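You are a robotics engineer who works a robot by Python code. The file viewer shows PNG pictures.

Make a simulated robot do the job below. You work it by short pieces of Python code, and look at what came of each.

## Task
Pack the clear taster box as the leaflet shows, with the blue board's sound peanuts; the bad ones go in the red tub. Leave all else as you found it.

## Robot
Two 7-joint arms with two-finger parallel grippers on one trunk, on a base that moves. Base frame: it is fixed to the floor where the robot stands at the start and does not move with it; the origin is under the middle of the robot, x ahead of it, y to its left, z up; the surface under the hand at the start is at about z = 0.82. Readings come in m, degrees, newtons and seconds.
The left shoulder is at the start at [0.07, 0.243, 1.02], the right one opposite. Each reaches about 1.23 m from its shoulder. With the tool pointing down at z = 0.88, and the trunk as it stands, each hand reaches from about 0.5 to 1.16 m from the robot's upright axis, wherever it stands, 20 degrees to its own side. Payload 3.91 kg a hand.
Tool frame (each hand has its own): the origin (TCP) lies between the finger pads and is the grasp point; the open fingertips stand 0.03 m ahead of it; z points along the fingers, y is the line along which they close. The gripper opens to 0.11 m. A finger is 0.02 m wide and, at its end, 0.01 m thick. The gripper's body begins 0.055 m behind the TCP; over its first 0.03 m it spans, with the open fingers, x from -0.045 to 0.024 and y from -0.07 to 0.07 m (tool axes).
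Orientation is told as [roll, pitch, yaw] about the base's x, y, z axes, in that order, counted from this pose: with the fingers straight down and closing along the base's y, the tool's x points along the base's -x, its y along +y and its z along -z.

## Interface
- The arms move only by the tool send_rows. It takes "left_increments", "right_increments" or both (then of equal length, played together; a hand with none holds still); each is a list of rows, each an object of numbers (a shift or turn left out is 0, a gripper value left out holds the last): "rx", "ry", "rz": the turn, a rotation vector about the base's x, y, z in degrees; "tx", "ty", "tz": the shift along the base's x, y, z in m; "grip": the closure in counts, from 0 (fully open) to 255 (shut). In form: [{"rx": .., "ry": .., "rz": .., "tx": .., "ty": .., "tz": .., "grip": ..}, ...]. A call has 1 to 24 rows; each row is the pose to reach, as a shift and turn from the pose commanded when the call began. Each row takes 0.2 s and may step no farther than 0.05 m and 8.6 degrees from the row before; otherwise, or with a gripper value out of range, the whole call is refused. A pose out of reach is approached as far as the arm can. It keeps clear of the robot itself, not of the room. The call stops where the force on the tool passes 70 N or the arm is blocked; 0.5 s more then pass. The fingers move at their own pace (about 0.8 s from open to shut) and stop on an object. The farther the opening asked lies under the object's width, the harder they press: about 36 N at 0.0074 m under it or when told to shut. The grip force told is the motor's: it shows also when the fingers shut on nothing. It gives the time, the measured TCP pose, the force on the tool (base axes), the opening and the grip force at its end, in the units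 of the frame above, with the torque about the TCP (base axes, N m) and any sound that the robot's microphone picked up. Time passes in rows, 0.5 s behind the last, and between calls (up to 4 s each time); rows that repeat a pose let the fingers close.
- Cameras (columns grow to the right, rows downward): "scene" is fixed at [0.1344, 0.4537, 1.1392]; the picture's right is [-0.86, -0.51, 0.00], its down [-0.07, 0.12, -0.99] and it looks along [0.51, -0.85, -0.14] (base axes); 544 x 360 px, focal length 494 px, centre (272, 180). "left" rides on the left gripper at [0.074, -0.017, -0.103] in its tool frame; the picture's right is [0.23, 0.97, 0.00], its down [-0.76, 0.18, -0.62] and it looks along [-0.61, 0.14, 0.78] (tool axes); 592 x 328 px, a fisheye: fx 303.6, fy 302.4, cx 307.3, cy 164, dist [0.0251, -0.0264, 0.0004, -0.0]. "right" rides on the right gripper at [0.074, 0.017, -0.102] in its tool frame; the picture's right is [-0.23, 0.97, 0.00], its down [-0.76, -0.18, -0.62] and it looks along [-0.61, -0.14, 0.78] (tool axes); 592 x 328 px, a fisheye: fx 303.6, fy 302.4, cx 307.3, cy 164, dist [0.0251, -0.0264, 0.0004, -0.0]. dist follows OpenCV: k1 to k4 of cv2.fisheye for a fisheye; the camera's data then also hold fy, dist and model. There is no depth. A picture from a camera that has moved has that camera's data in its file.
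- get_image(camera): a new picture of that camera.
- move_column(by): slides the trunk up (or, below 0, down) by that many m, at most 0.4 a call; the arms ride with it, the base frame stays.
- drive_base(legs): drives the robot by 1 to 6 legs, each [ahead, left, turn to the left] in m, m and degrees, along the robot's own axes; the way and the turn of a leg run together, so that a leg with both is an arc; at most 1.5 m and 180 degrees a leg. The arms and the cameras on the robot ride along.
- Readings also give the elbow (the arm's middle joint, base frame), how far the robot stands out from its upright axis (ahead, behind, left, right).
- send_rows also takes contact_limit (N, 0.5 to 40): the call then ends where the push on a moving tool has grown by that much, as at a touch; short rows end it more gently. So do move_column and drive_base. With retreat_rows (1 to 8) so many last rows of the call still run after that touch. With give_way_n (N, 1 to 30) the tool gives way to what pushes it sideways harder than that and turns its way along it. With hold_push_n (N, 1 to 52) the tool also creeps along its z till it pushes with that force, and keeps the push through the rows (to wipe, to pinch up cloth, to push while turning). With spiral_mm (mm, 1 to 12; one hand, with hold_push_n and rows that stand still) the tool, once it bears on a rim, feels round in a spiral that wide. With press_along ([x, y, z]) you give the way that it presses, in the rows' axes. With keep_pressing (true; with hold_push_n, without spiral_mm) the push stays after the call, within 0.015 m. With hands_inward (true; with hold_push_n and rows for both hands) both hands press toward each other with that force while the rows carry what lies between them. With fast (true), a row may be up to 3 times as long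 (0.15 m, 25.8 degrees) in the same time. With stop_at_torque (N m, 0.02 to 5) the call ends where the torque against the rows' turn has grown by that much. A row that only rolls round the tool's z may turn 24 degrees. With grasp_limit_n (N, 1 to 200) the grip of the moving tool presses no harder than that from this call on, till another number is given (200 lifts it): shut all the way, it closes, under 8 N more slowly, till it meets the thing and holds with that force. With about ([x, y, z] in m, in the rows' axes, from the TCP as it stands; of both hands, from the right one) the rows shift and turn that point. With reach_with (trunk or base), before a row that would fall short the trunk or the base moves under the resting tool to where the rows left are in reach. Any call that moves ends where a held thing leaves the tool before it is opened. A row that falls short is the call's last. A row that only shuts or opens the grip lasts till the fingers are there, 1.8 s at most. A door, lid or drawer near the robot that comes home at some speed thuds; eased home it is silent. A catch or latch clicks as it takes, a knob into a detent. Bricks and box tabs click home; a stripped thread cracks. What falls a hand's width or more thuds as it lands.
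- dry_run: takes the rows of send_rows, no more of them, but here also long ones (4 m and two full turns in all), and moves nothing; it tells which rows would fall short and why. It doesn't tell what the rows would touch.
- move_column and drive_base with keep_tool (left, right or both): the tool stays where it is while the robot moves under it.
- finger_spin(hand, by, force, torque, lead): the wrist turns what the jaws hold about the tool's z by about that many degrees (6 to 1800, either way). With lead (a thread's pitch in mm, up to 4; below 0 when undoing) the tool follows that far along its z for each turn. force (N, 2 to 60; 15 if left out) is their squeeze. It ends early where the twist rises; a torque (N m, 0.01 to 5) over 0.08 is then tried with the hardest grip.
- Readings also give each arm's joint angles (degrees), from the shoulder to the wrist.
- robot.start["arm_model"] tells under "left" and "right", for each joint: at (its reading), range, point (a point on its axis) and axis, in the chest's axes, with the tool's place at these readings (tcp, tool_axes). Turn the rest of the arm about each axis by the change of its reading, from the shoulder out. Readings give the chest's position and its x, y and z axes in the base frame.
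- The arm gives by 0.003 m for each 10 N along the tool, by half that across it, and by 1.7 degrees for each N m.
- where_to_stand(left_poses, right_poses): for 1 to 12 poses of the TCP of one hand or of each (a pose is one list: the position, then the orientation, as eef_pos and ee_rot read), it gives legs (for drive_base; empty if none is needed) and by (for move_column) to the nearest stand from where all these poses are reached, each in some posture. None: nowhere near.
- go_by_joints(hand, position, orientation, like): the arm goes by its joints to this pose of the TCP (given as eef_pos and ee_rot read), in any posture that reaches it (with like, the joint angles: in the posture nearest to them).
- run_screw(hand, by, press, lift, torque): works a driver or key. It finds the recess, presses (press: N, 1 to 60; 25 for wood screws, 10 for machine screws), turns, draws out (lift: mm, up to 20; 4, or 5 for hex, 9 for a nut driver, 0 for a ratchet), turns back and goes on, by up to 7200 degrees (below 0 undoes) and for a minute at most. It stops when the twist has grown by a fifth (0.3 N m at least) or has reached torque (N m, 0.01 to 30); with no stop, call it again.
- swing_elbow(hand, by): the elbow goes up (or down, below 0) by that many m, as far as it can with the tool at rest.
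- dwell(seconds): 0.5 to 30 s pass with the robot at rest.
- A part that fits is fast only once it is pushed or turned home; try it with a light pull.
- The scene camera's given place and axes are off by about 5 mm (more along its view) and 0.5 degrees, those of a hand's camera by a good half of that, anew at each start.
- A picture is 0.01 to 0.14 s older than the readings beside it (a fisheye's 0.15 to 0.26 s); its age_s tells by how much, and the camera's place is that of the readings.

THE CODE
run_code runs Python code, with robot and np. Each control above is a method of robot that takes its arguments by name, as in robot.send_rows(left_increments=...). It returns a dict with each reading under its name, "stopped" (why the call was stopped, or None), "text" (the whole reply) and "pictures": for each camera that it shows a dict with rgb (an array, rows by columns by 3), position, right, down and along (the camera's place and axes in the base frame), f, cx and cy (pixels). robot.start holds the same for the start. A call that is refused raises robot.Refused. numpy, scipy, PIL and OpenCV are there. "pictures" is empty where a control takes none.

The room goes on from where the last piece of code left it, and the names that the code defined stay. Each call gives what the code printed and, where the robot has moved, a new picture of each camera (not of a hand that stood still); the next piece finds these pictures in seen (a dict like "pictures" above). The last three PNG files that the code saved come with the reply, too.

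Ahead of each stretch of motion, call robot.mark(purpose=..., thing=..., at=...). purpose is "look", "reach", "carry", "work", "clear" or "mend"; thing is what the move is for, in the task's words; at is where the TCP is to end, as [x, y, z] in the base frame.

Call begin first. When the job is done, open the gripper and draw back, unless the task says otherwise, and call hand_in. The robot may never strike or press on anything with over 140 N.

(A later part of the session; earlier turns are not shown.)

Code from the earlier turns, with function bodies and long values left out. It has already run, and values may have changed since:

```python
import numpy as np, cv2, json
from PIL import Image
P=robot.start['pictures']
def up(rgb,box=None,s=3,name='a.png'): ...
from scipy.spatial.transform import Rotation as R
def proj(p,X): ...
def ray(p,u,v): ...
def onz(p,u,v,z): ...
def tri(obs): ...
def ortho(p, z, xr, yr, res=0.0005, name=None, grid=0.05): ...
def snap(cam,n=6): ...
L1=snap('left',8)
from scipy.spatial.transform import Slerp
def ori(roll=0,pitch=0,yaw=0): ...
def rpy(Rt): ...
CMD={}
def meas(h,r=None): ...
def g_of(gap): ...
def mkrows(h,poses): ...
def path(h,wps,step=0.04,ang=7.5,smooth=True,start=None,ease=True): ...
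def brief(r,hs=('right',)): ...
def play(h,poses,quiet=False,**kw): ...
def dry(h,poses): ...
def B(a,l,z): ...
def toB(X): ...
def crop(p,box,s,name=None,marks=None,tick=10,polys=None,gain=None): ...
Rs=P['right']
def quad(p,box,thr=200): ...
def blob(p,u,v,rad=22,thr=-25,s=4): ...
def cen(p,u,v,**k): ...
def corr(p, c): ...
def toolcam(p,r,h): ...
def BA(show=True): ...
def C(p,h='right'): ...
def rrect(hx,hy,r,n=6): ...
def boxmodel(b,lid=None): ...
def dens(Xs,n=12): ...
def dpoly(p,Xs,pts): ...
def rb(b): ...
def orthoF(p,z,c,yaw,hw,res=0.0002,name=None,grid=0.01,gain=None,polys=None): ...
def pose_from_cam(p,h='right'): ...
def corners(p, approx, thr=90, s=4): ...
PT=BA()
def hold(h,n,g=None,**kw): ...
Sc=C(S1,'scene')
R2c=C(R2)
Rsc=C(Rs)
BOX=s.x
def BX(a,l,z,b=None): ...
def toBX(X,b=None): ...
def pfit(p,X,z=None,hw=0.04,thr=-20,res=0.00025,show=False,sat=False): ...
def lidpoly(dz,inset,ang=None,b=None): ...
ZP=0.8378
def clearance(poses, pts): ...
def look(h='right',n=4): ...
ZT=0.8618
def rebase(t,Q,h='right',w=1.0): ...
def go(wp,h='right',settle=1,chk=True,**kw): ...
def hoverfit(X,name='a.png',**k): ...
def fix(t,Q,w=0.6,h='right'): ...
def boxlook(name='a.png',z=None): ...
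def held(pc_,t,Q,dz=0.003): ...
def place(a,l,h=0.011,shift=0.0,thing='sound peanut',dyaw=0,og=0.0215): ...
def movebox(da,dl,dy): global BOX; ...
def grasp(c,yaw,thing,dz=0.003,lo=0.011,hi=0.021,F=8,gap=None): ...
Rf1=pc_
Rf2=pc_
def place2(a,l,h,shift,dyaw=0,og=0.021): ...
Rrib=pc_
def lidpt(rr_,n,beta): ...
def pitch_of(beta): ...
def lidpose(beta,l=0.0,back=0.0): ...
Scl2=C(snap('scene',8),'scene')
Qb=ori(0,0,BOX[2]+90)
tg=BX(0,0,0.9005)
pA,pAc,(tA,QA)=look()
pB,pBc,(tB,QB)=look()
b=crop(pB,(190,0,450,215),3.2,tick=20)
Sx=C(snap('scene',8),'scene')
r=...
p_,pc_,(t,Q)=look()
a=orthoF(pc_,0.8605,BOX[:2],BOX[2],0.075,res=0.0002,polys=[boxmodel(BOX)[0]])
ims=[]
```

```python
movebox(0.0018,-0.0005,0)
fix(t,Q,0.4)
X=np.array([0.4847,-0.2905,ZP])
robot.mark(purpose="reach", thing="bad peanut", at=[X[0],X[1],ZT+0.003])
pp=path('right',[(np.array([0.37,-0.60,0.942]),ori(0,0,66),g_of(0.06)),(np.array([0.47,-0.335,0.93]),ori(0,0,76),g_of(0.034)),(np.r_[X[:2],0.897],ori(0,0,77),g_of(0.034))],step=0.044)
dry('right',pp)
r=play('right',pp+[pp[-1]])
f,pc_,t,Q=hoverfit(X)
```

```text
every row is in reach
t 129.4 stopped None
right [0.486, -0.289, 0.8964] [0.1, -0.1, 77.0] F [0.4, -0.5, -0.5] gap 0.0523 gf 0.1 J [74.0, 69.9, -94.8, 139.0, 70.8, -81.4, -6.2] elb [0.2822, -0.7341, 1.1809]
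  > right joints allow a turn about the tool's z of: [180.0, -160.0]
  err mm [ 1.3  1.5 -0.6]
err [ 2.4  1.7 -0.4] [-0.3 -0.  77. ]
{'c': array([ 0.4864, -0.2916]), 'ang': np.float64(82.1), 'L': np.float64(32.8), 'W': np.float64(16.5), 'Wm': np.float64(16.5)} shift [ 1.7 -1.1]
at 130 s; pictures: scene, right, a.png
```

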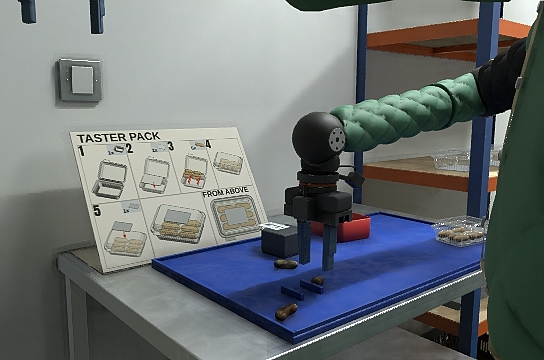

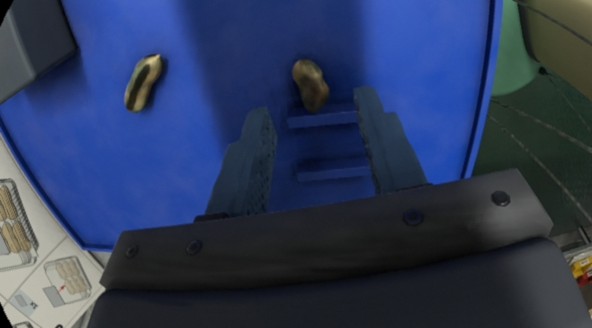

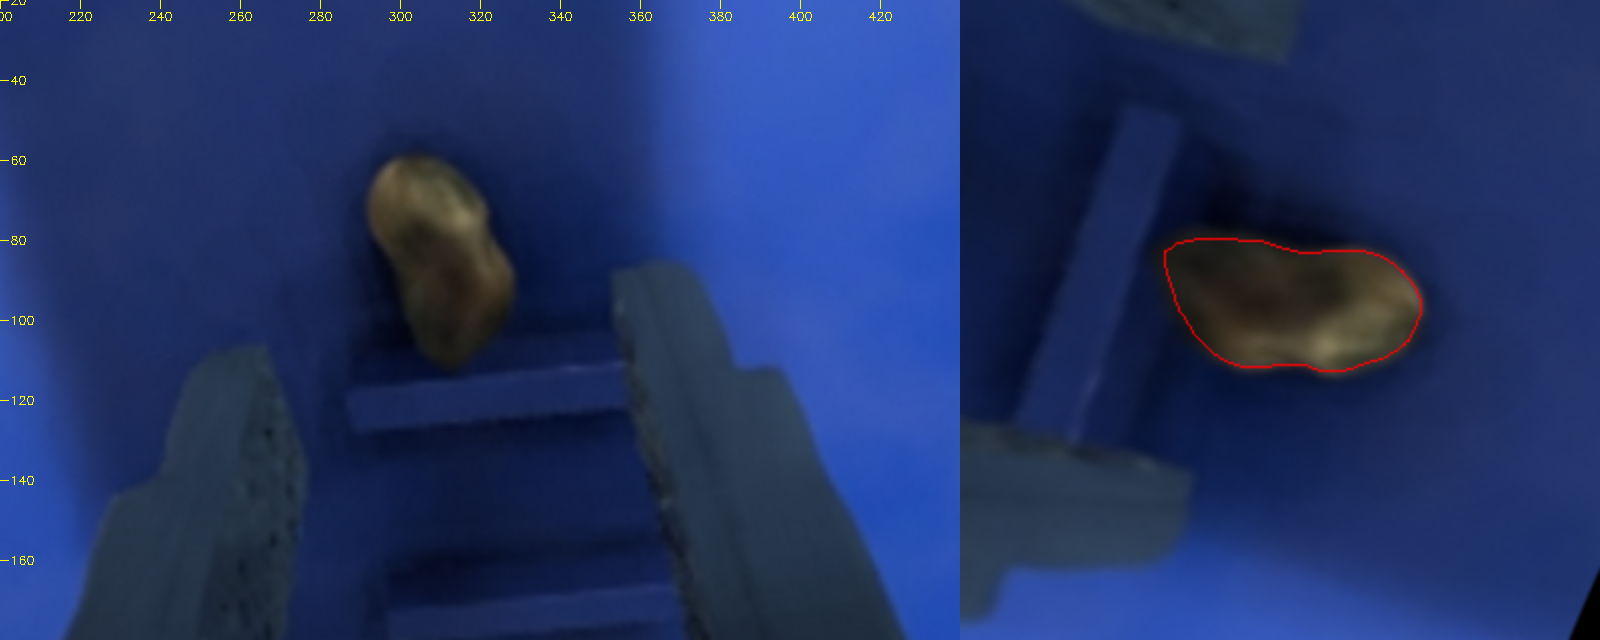

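```python
TUB=np.array([0.5895,-0.626,-27.0])
def TB(a,l,z): return BX(a,l,z,TUB)
def totub(tg,Qh,a,yaw=63):
    Qt=ori(0,0,yaw); td=TB(a,0,0.882)
    robot.mark(purpose="carry", thing="bad peanut", at=td.tolist())
    d=(td-tg)*[1,1,0]; sl=Slerp([0,1],R.concatenate([Qh,Qt]))
    r=go([(tg+[0,0,0.03],Qh),(tg+0.15*d+[0,0,0.075],sl(0.2)),(td-0.06*d+[0,0,0.06],sl(0.95)),(td+[0,0,0.03],Qt),(td,Qt)],step=0.042,settle=0)
    if r['stopped']: raise RuntimeError('stop')
    robot.mark(purpose="clear", thing="bad peanut", at=(td+[0,0,0.055]).tolist())
    r=play('right',[(td,Qt,g_of(0.026)),(td,Qt,g_of(0.028)),(td+[0,0,0.02],Qt,None),(td+[0,0,0.055],Qt,None)])
    p,pc_,(t,Q)=look(); up(p['rgb'],(130,0,480,220),3,'b.png'); return pc_,t,Q
fix(t,Q,0.6)
tg,Qh,r=grasp(f['c']+[-0.0002,-0.0012],80,'bad peanut',gap=0.032,lo=0.009)
pc_,t,Q=totub(tg,Qh,-0.02)
```

```text
t 133.4 stopped None
right [0.4873, -0.2931, 0.867] [0.1, -0.1, 80.4] F [-0.9, -0.3, 0.7] gap 0.0159 gf 7.3 J [71.3, 69.7, -95.9, 137.4, 67.6, -79.2, -10.0] elb [0.2775, -0.737, 1.17]
  > right joints allow a turn about the tool's z of: [180.0, -160.0]
  err mm [ 1.1 -0.3  2.2]
t 136.3 stopped None
right [0.5719, -0.6169, 0.884] [0.2, -0.2, 63.4] F [-0.1, -0.1, -0.1] gap 0.0159 gf 7.1 J [68.9, 88.8, -86.9, 112.8, 82.3, -73.3, -38.3] elb [0.1147, -0.785, 1.2272]
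  > right joints allow a turn about the tool's z of: [210.0, -130.0]
  err mm [0.2 0.  2. ]
t 138.0 stopped None
right [0.5697, -0.6191, 0.9363] [0.2, -0.1, 63.4] F [0.5, -0.5, 0.2] gap 0.028 gf 0.1 J [70.8, 90.6, -83.2, 114.6, 84.8, -78.4, -38.8] elb [0.1019, -0.7843, 1.2353]
  > right joints allow a turn about the tool's z of: [210.0, -130.0]
  err mm [-2.  -2.2 -0.7]
at 138 s; pictures: scene, right, b.png
```

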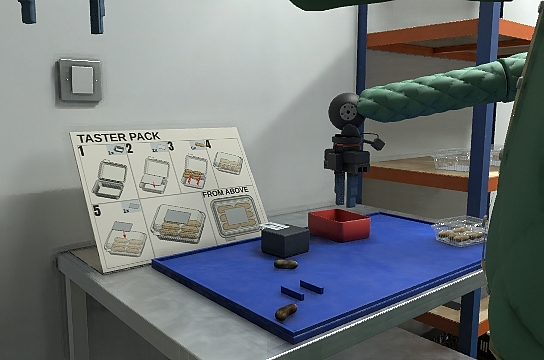

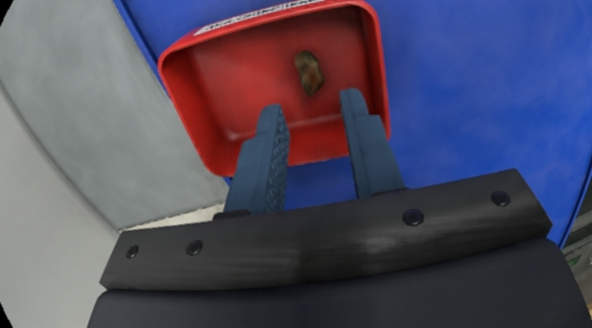

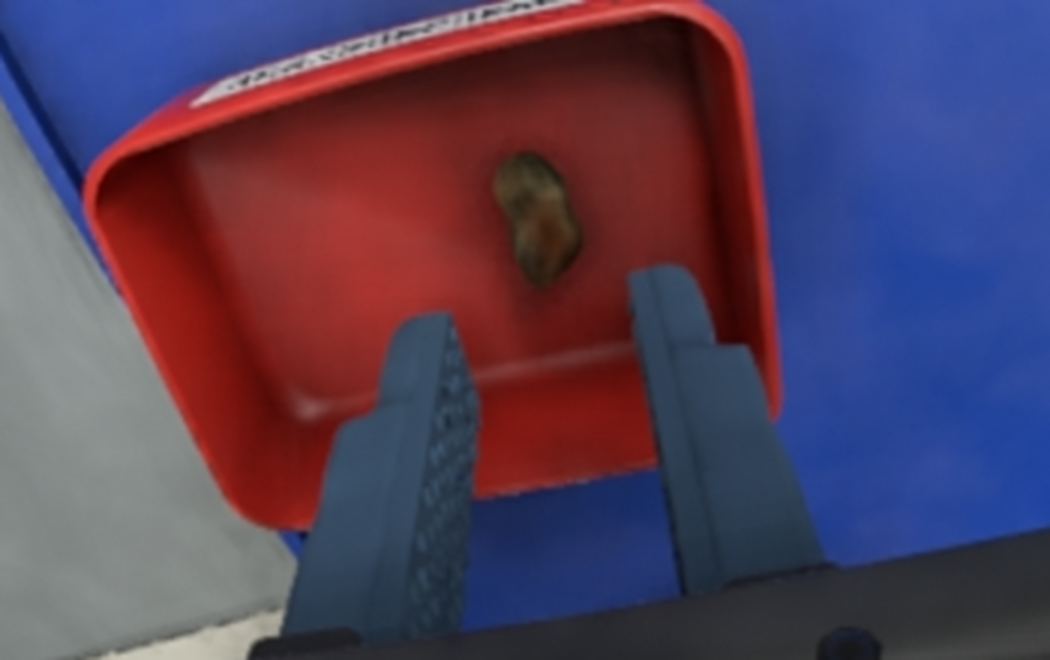

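```python
X=np.array([0.4694,-0.1522,ZP])
robot.mark(purpose="reach", thing="bad peanut", at=[X[0],X[1],ZT+0.003])
pp=path('right',[(np.array([0.545,-0.53,0.945]),ori(0,0,68),g_of(0.034)),(np.array([0.475,-0.19,0.928]),ori(0,0,87),g_of(0.034)),(np.r_[X[:2],0.897],ori(0,0,88),g_of(0.034))],step=0.044)
d=dry('right',pp); assert 'every row' in d['text']
r=play('right',pp+[pp[-1]])
f,pc_,t,Q=hoverfit(X)
```

```text
every row is in reach
t 141.8 stopped None
right [0.469, -0.1538, 0.8977] [0.0, 0.1, 88.2] F [-0.6, 0.6, 0.0] gap 0.0339 gf 0.1 J [68.4, 52.5, -89.5, 140.0, 68.3, -89.6, -0.6] elb [0.4026, -0.6471, 1.1118]
  > right joints allow a turn about the tool's z of: [180.0, -170.0]
  err mm [-0.4 -1.6  0.7]
err [ 1.9 -4.1  0.5] [ 0.2  0.  87.9]
{'c': array([ 0.4698, -0.1524]), 'ang': np.float64(88.5), 'L': np.float64(51.9), 'W': np.float64(18.2), 'Wm': np.float64(17.4)} shift [ 0.4 -0.2]
at 142 s; pictures: scene, right, a.png
```

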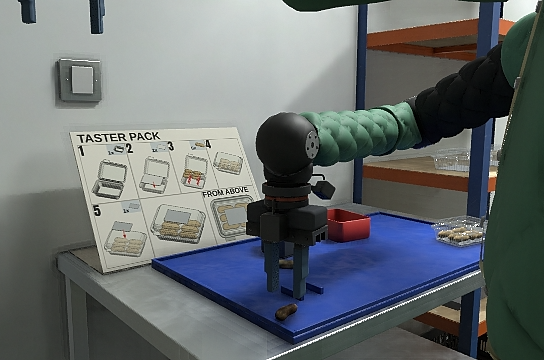

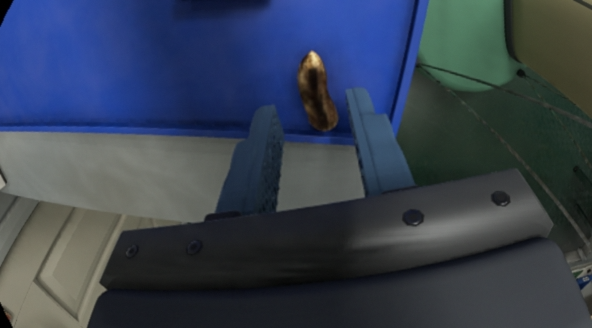

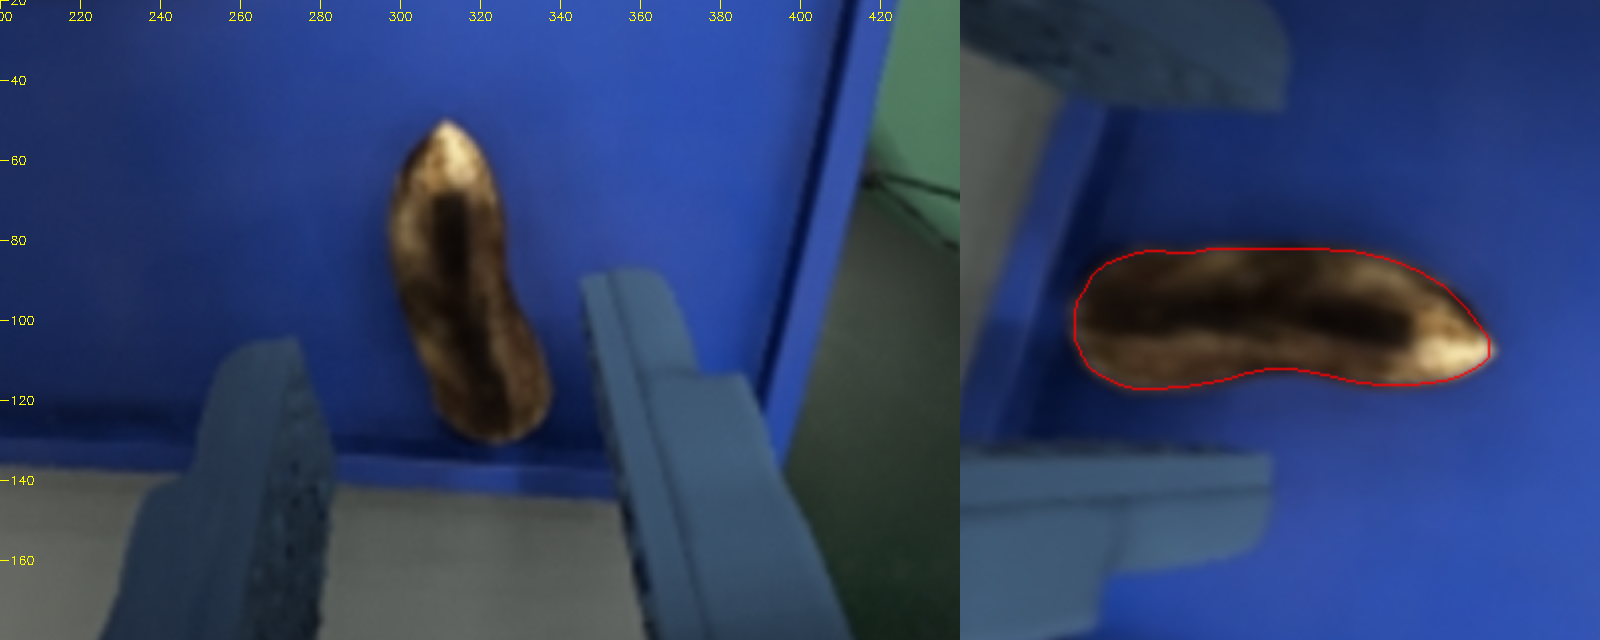

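```python
fix(t,Q,0.7)
tg,Qh,r=grasp(f['c'],f['ang'],'bad peanut')
pc_,t,Q=totub(tg,Qh,0.022)
fix(t,Q,0.4)
X=np.array([0.5749,-0.3455,ZP])
robot.mark(purpose="reach", thing="bad peanut", at=[X[0],X[1],ZT+0.003])
r=go([(np.array([0.595,-0.56,0.946]),ori(0,0,54),g_of(0.034)),(np.array([0.575,-0.37,0.94]),ori(0,0,28),g_of(0.034)),(np.r_[X[:2],0.918],ori(0,0,24),g_of(0.034)),(np.r_[X[:2],0.897],ori(0,0,24),g_of(0.034))],step=0.044)
f,pc_,t,Q=hoverfit(X)
```

```text
t 144.5 stopped None
right [0.469, -0.1514, 0.8641] [0.0, -0.2, 88.6] F [0.4, -0.8, 0.1] gap 0.0153 gf 7.0 J [65.7, 51.9, -91.1, 138.5, 64.3, -87.8, -1.6] elb [0.3987, -0.6465, 1.0933]
  > right joints allow a turn about the tool's z of: [190.0, -180.0]
  err mm [-0.8  1.  -0.7]
t 148.3 stopped None
right [0.6059, -0.633, 0.8812] [-0.2, 0.2, 63.6] F [0.9, 0.3, -0.2] gap 0.0153 gf 6.6 J [66.5, 86.1, -83.5, 108.0, 82.4, -74.1, -40.5] elb [0.1393, -0.7816, 1.2188]
  > right joints allow a turn about the tool's z of: [210.0, -130.0]
  err mm [-3.2  3.  -0.8]
t 150.4 stopped None
right [0.6054, -0.6349, 0.9375] [0.0, 0.1, 63.4] F [-0.2, 0.3, 0.3] gap 0.0285 gf 0.0 J [68.7, 87.5, -80.0, 109.5, 84.8, -79.4, -41.1] elb [0.1279, -0.7802, 1.2291]
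  > right joints allow a turn about the tool's z of: [210.0, -130.0]
  err mm [-3.7  1.1  0.5]
t 152.9 stopped None
right [0.5755, -0.3435, 0.895] [-0.2, 0.1, 24.1] F [-0.5, 0.1, 0.2] gap 0.0363 gf 0.0 J [68.7, 70.3, -85.0, 127.7, 74.4, -82.7, 34.1] elb [0.2764, -0.7382, 1.166]
  > right joints allow a turn about the tool's z of: [140.0, -200.0]
  err mm [ 0.6  2.  -2. ]
err [ 0.1  1.  -1.5] [-0.3  0.1 23.9]
{'c': array([ 0.5768, -0.3442]), 'ang': np.float64(24.8), 'L': np.float64(47.1), 'W': np.float64(16.0), 'Wm': np.float64(15.7)} shift [1.9 1.3]
at 153 s; pictures: scene, right, b.png, a.png
```

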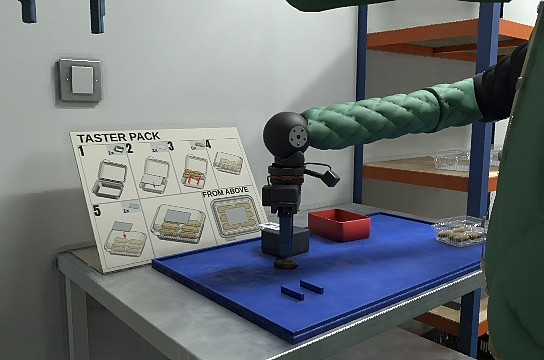

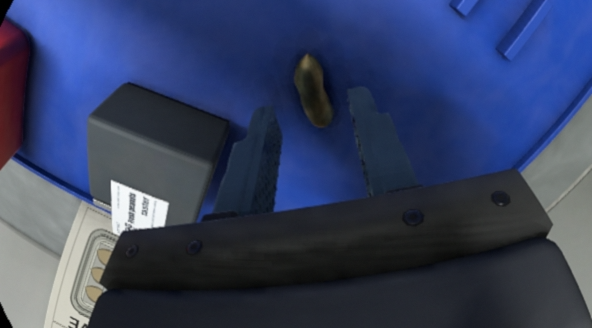

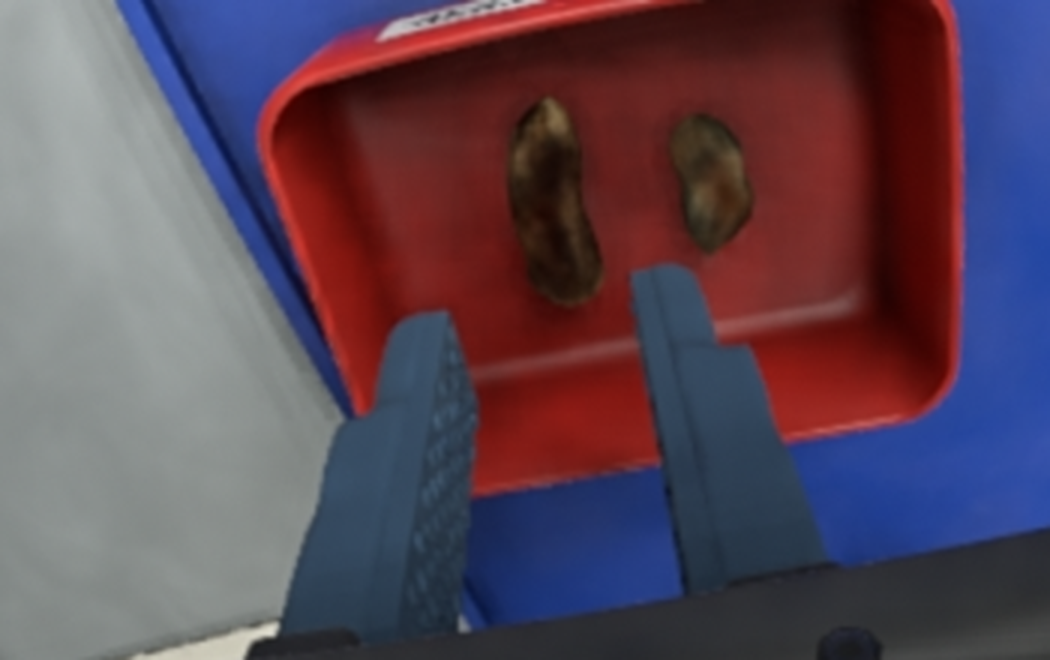

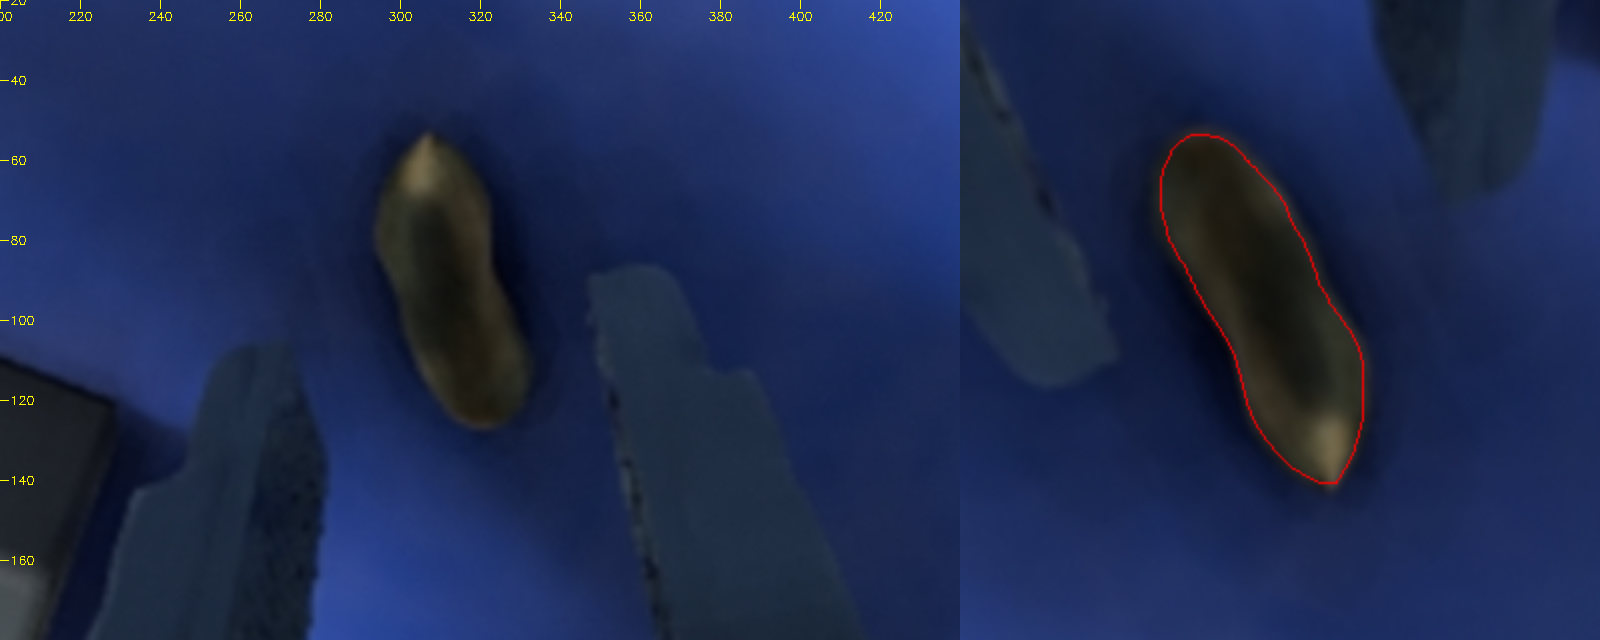

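```python
Rgr=pc_
fix(t,Q,0.6)
tg,Qh,r=grasp(f['c'],f['ang'],'bad peanut')
Qt=ori(0,0,20); td=TB(0.0,0.006,0.887)
robot.mark(purpose="carry", thing="bad peanut", at=td.tolist())
r=go([(tg+[-0.003,0,0.045],Qh),(np.array([0.572,-0.39,0.942]),Qh),(td+[0,0.02,0.056],Qt),(td+[0,0,0.03],Qt),(td,Qt)],step=0.042,settle=0)
assert not r['stopped']
robot.mark(purpose="clear", thing="bad peanut", at=(td+[0,0,0.055]).tolist())
r=play('right',[(td,Qt,g_of(0.024)),(td,Qt,g_of(0.026)),(td+[0,0,0.02],Qt,None),(td+[0,0,0.055],Qt,None)])
p,pc_,(t,Q)=look(); up(p['rgb'],(130,0,592,240),3,'b.png')
Rtub=pc_
# label close-ups from earlier passes
crop(Rf1,(100,130,240,240),10,'a.png')
labc=np.mean([PT[k] for k in ('labNR','labNL','labFL','labFR')],0); print(labc,toB(labc))
a=orthoF(Rf1,0.8795,labc,-15.7,0.06,res=0.0002); b=orthoF(C(Rs),0.8795,labc,-15.7,0.06,res=0.0002); c=orthoF(Rgr,0.8795,labc,-15.7,0.06,res=0.0002)
Image.fromarray(np.hstack([a,b,c])).save('c.png')
```

```text
t 155.7 stopped None
right [0.5782, -0.3409, 0.8655] [0.0, -0.1, 24.9] F [-0.6, 0.3, 0.3] gap 0.0151 gf 7.0 J [66.4, 69.4, -85.8, 126.3, 72.0, -80.5, 33.2] elb [0.275, -0.736, 1.1547]
  > right joints allow a turn about the tool's z of: [140.0, -200.0]
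  err mm [1.4 3.3 0.7]
t 158.3 stopped None
right [0.5925, -0.6186, 0.8884] [0.4, -0.2, 20.3] F [0.4, -0.8, 0.5] gap 0.0151 gf 6.8 J [63.5, 87.0, -80.4, 110.7, 82.5, -74.2, 4.2] elb [0.1326, -0.7807, 1.2222]
  > right joints allow a turn about the tool's z of: [160.0, -170.0]
  err mm [0.3 2.1 1.4]
t 160.5 stopped None
right [0.5919, -0.6188, 0.9415] [0.0, -0.3, 20.3] F [-0.9, 0.0, -0.2] gap 0.0261 gf 0.1 J [65.6, 88.5, -77.0, 112.5, 84.6, -79.1, 4.1] elb [0.1196, -0.7832, 1.2322]
  > right joints allow a turn about the tool's z of: [160.0, -170.0]
  err mm [-0.3  1.9 -0.5]
[ 0.6662991  -0.44666995  0.87958536] [ 0.77541969 -0.20540896  0.87958536]
at 160 s; pictures: scene, right, b.png, a.png, c.png
```

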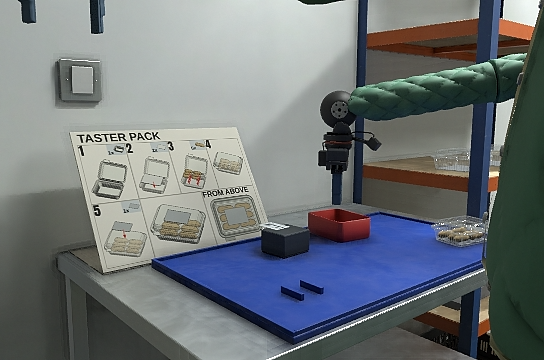

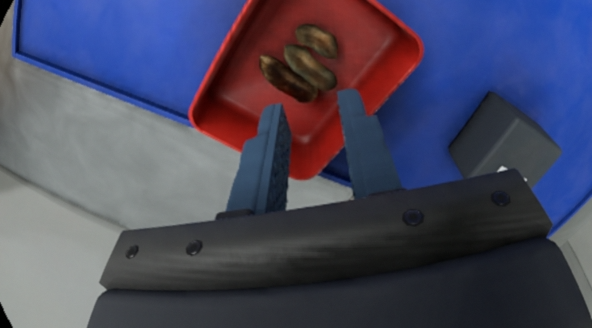

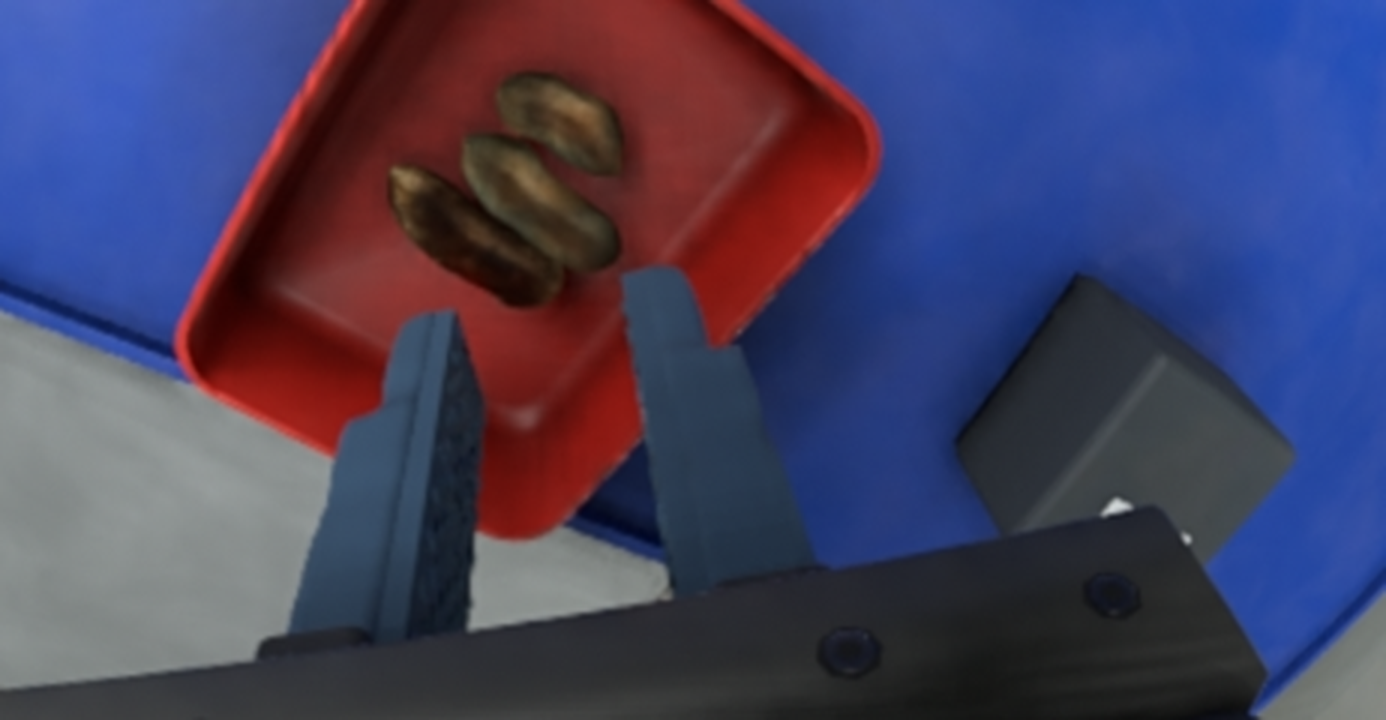

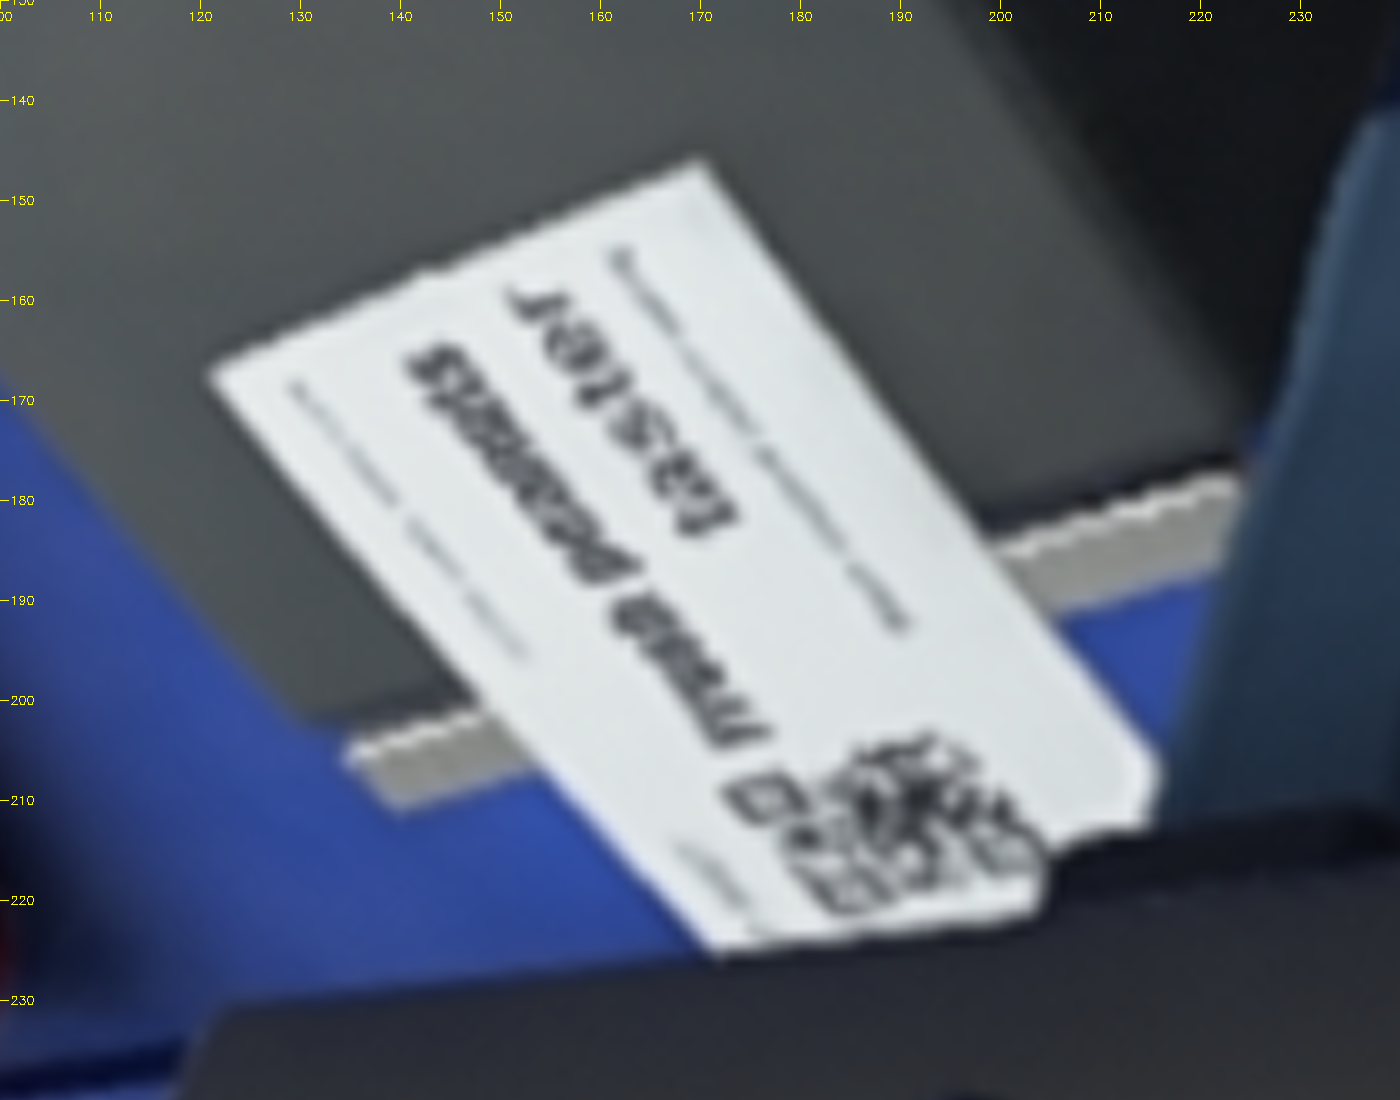

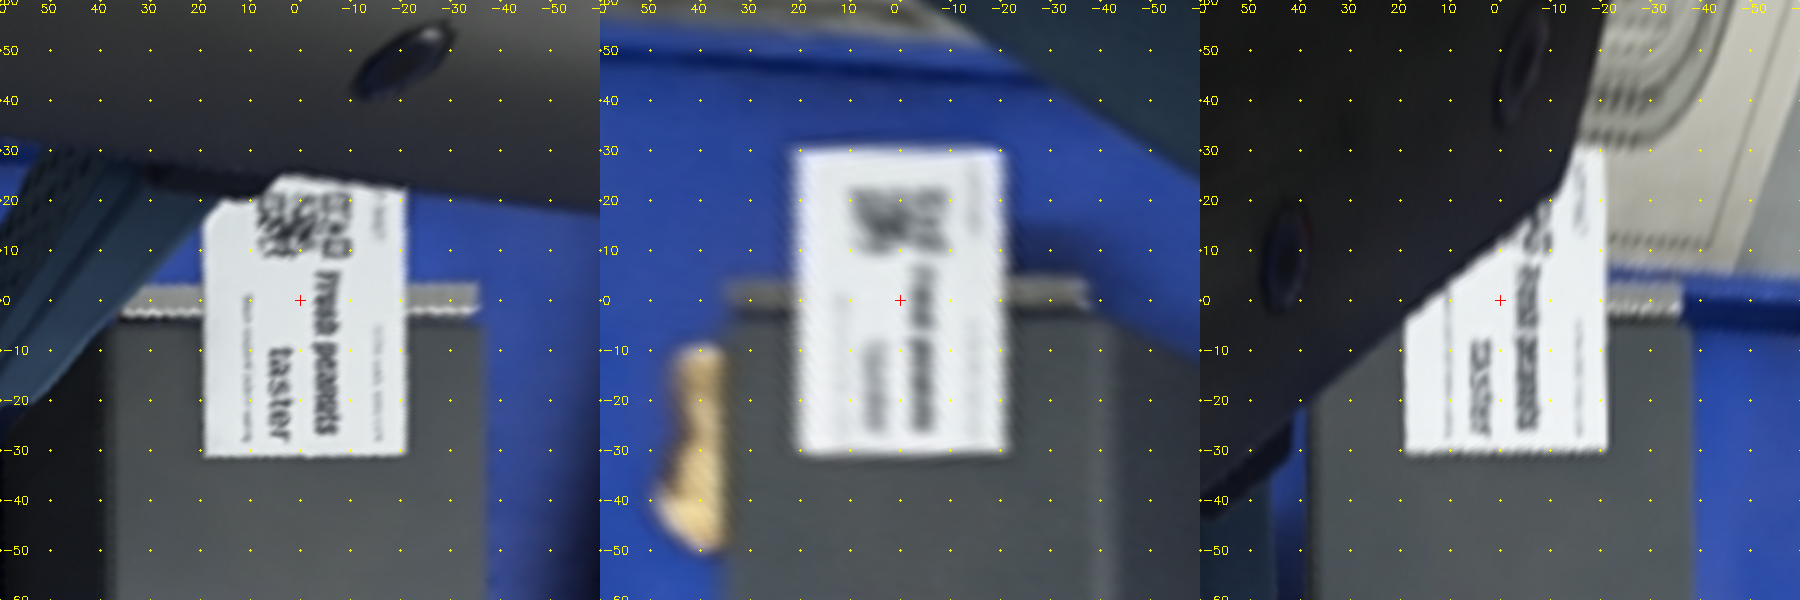

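```python
Lc=corr(L1,np.zeros(6)); L0=P['left']
b1=onz(Sc,102.5,274,0.821); print('leaflet foot',toB(b1))
# leaflet top-left corner: same lateral position as the foot
d=ray(Sc,69.3,131.7); o=Sc['position']; k=(toB(b1)[1]-toB(o)[1])/toB(d)[1]; top=o+k*d; print('leaflet top',toB(top))
LAB=np.array([0.6660,-0.4472,-15.7])
def LB(a,l,z): return BX(a,l,z,LAB)
Ql=ori(0,0,LAB[2]); fix(t,Q,0.4)
hv=LB(0.016,0,0.932)
robot.mark(purpose="reach", thing="label", at=LB(0.016,0,0.909).tolist())
r=go([(np.array([0.65,-0.50,0.95]),ori(0,0,-5),g_of(0.054)),(hv+[0,0,0.008],Ql,g_of(0.054)),(hv,Ql,g_of(0.054))],step=0.04)
p,pc_,(t,Q)=look(); print('err',((t-CMD['right'][0])*1000).round(1),rpy(Q).round(1))
Rl1=pc_
crop(pc_,(200,0,440,180),6,'a.png',tick=10,marks=[LB(a,l,0.8795) for a in (-.03,.03) for l in (-.02,.02)])
```

```text
leaflet foot [0.87182805 0.13751272 0.821     ]
leaflet top [1.0129283  0.13751272 1.08408138]
t 162.4 stopped None
right [0.6822, -0.4503, 0.9329] [0.1, -0.3, -15.6] F [0.1, -0.2, 0.3] gap 0.054 gf 0.1 J [72.2, 71.3, -81.2, 112.1, 80.9, -84.1, 56.3] elb [0.2709, -0.744, 1.1847]
  > right joints allow a turn about the tool's z of: [110.0, -220.0]
  err mm [0.8 1.2 0.9]
err [-1.   1.6  1. ] [  0.1  -0.2 -15.7]
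at 162 s; pictures: scene, right, a.png
```

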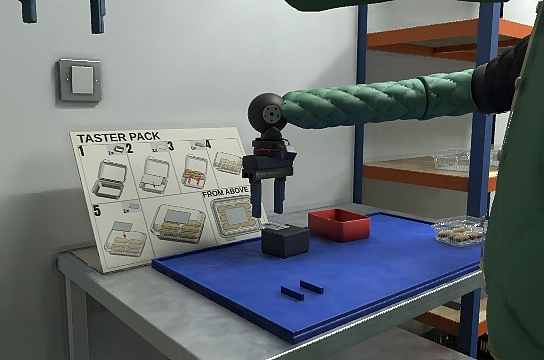

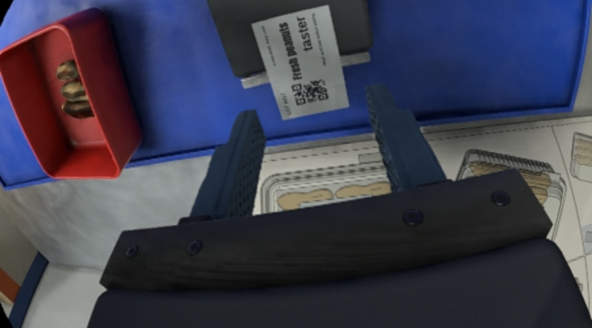

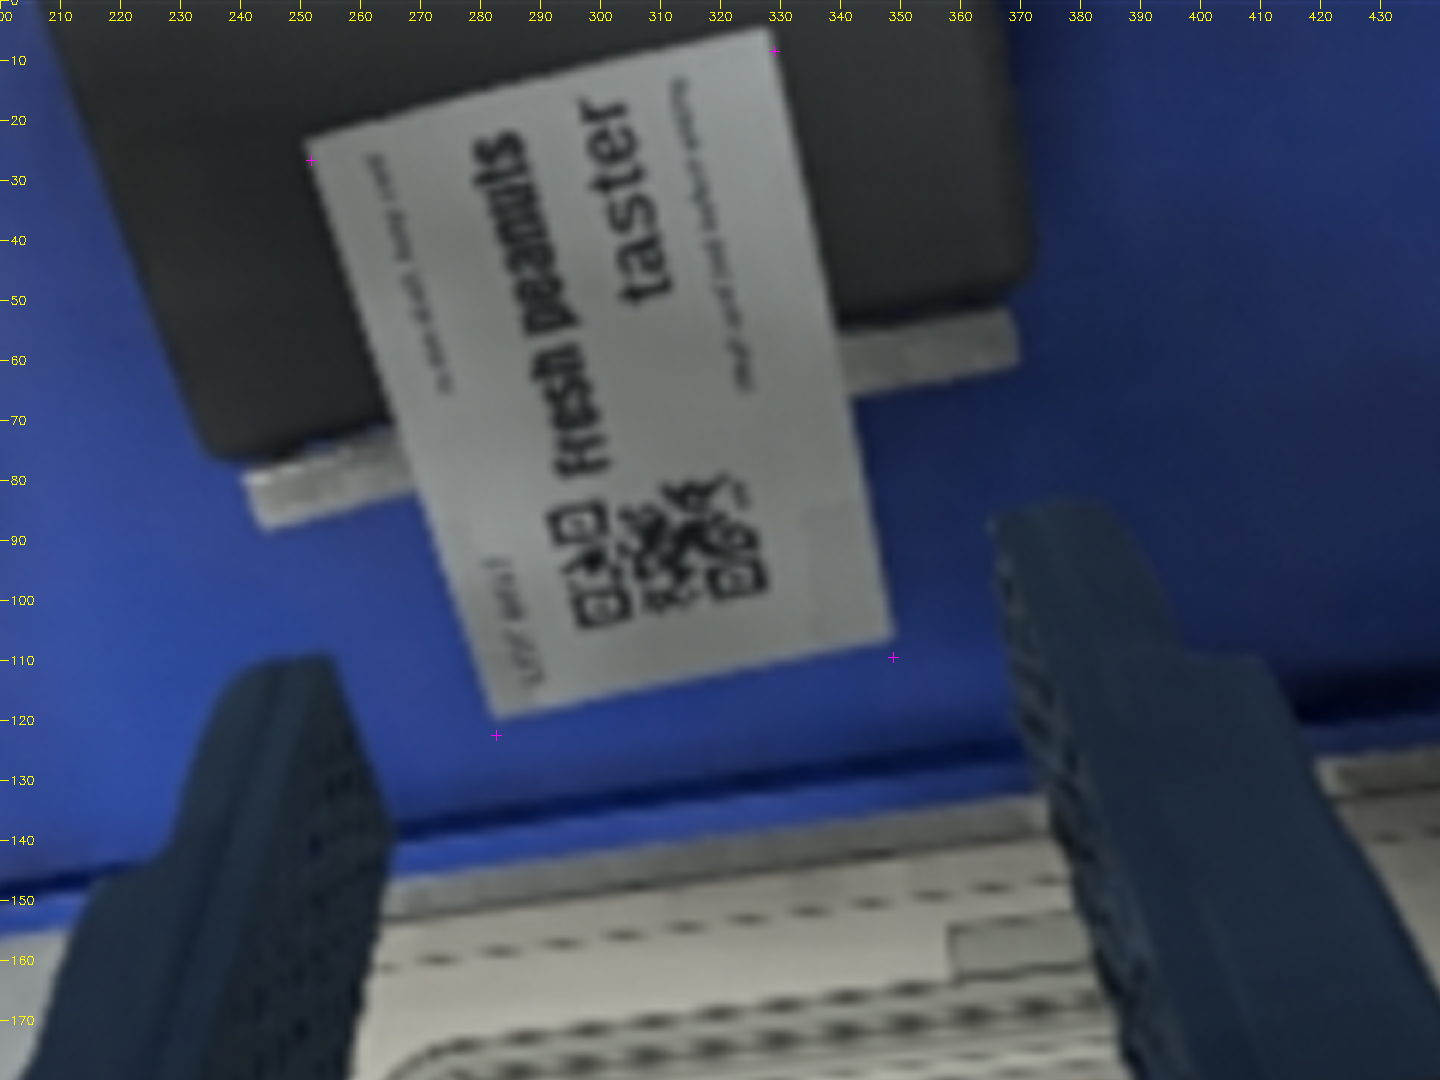

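```python
cl=corners(p,[(250.3,23),(328.3,4.3),(349.3,106.2),(282.3,120)])
for z in (0.877,0.879,0.881):
    X=np.array([toBX(onz(Rl1,u,v,z),LAB) for u,v in cl]); print(z,(X[:,:2]*1000).round(1).tolist(),'w',((X[1,1]-X[0,1]+X[2,1]-X[3,1])*500).round(2),'len',((X[2,0]+X[3,0]-X[0,0]-X[1,0])*500).round(2))
print('bar',[(toBX(onz(Rl1,u,v,0.879),LAB)*1000).round(1) for u,v in ((244,88.5),(370,60.5))])
X=np.array([toBX(onz(Rl1,u,v,0.8792),LAB) for u,v in cl]); m=X.mean(0); dy=np.degrees(np.arctan2((X[2]+X[3]-X[0]-X[1])[1],(X[2]+X[3]-X[0]-X[1])[0])); print(m,dy)
LAB=np.r_[LB(m[0],m[1],0)[:2],LAB[2]+dy]; Ql=ori(0,0,LAB[2])
fix(t,Q,0.9)
tg=LB(0.0165,0,0.9092)
robot.mark(purpose="reach", thing="label", at=tg.tolist())
r=play('right',[(tg+[0,0,dz],Ql,g_of(0.048)) for dz in (0.013,0.004,0,0,0)])
p,pc_,(t,Q)=look(); print('err',((t-CMD['right'][0])*1000).round(1),rpy(Q).round(1))
Rl2=pc_
crop(pc_,(200,0,440,180),6,'a.png',tick=10,marks=[LB(a,l,0.8792) for a in (-.03,.03) for l in (-.02,.02)])
Sx=C(snap('scene',4),'scene'); crop(Sx,(240,190,320,260),14,'b.png')
```

```text
0.877 [[-31.6, -20.7], [-31.9, 20.0], [29.3, 20.5], [29.6, -20.4]] w 40.83 len 61.19
0.879 [[-31.9, -20.3], [-32.2, 20.0], [28.2, 20.5], [28.5, -19.9]] w 40.31 len 60.41
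0.881 [[-32.2, -19.8], [-32.5, 19.9], [27.1, 20.4], [27.4, -19.5]] w 39.8 len 59.64
bar [array([  3. , -35.4, 879. ]), array([  2.3,  36.2, 879. ])]
[-1.91164971e-03  8.26780058e-05  8.79200000e-01] 0.40322737248336177
t 163.5 stopped None
right [0.6819, -0.4518, 0.9091] [0.2, -0.1, -14.9] F [0.4, 0.4, 0.5] gap 0.0478 gf 0.0 J [70.5, 71.0, -81.7, 111.3, 79.9, -82.3, 55.5] elb [0.2727, -0.7416, 1.1767]
  > right joints allow a turn about the tool's z of: [110.0, -220.0]
  err mm [ 1.8 -0.8 -0.1]
err [ 0.8 -1.8 -1.7] [  0.2   0.  -15.2]
at 164 s; pictures: scene, right, a.png, b.png
```

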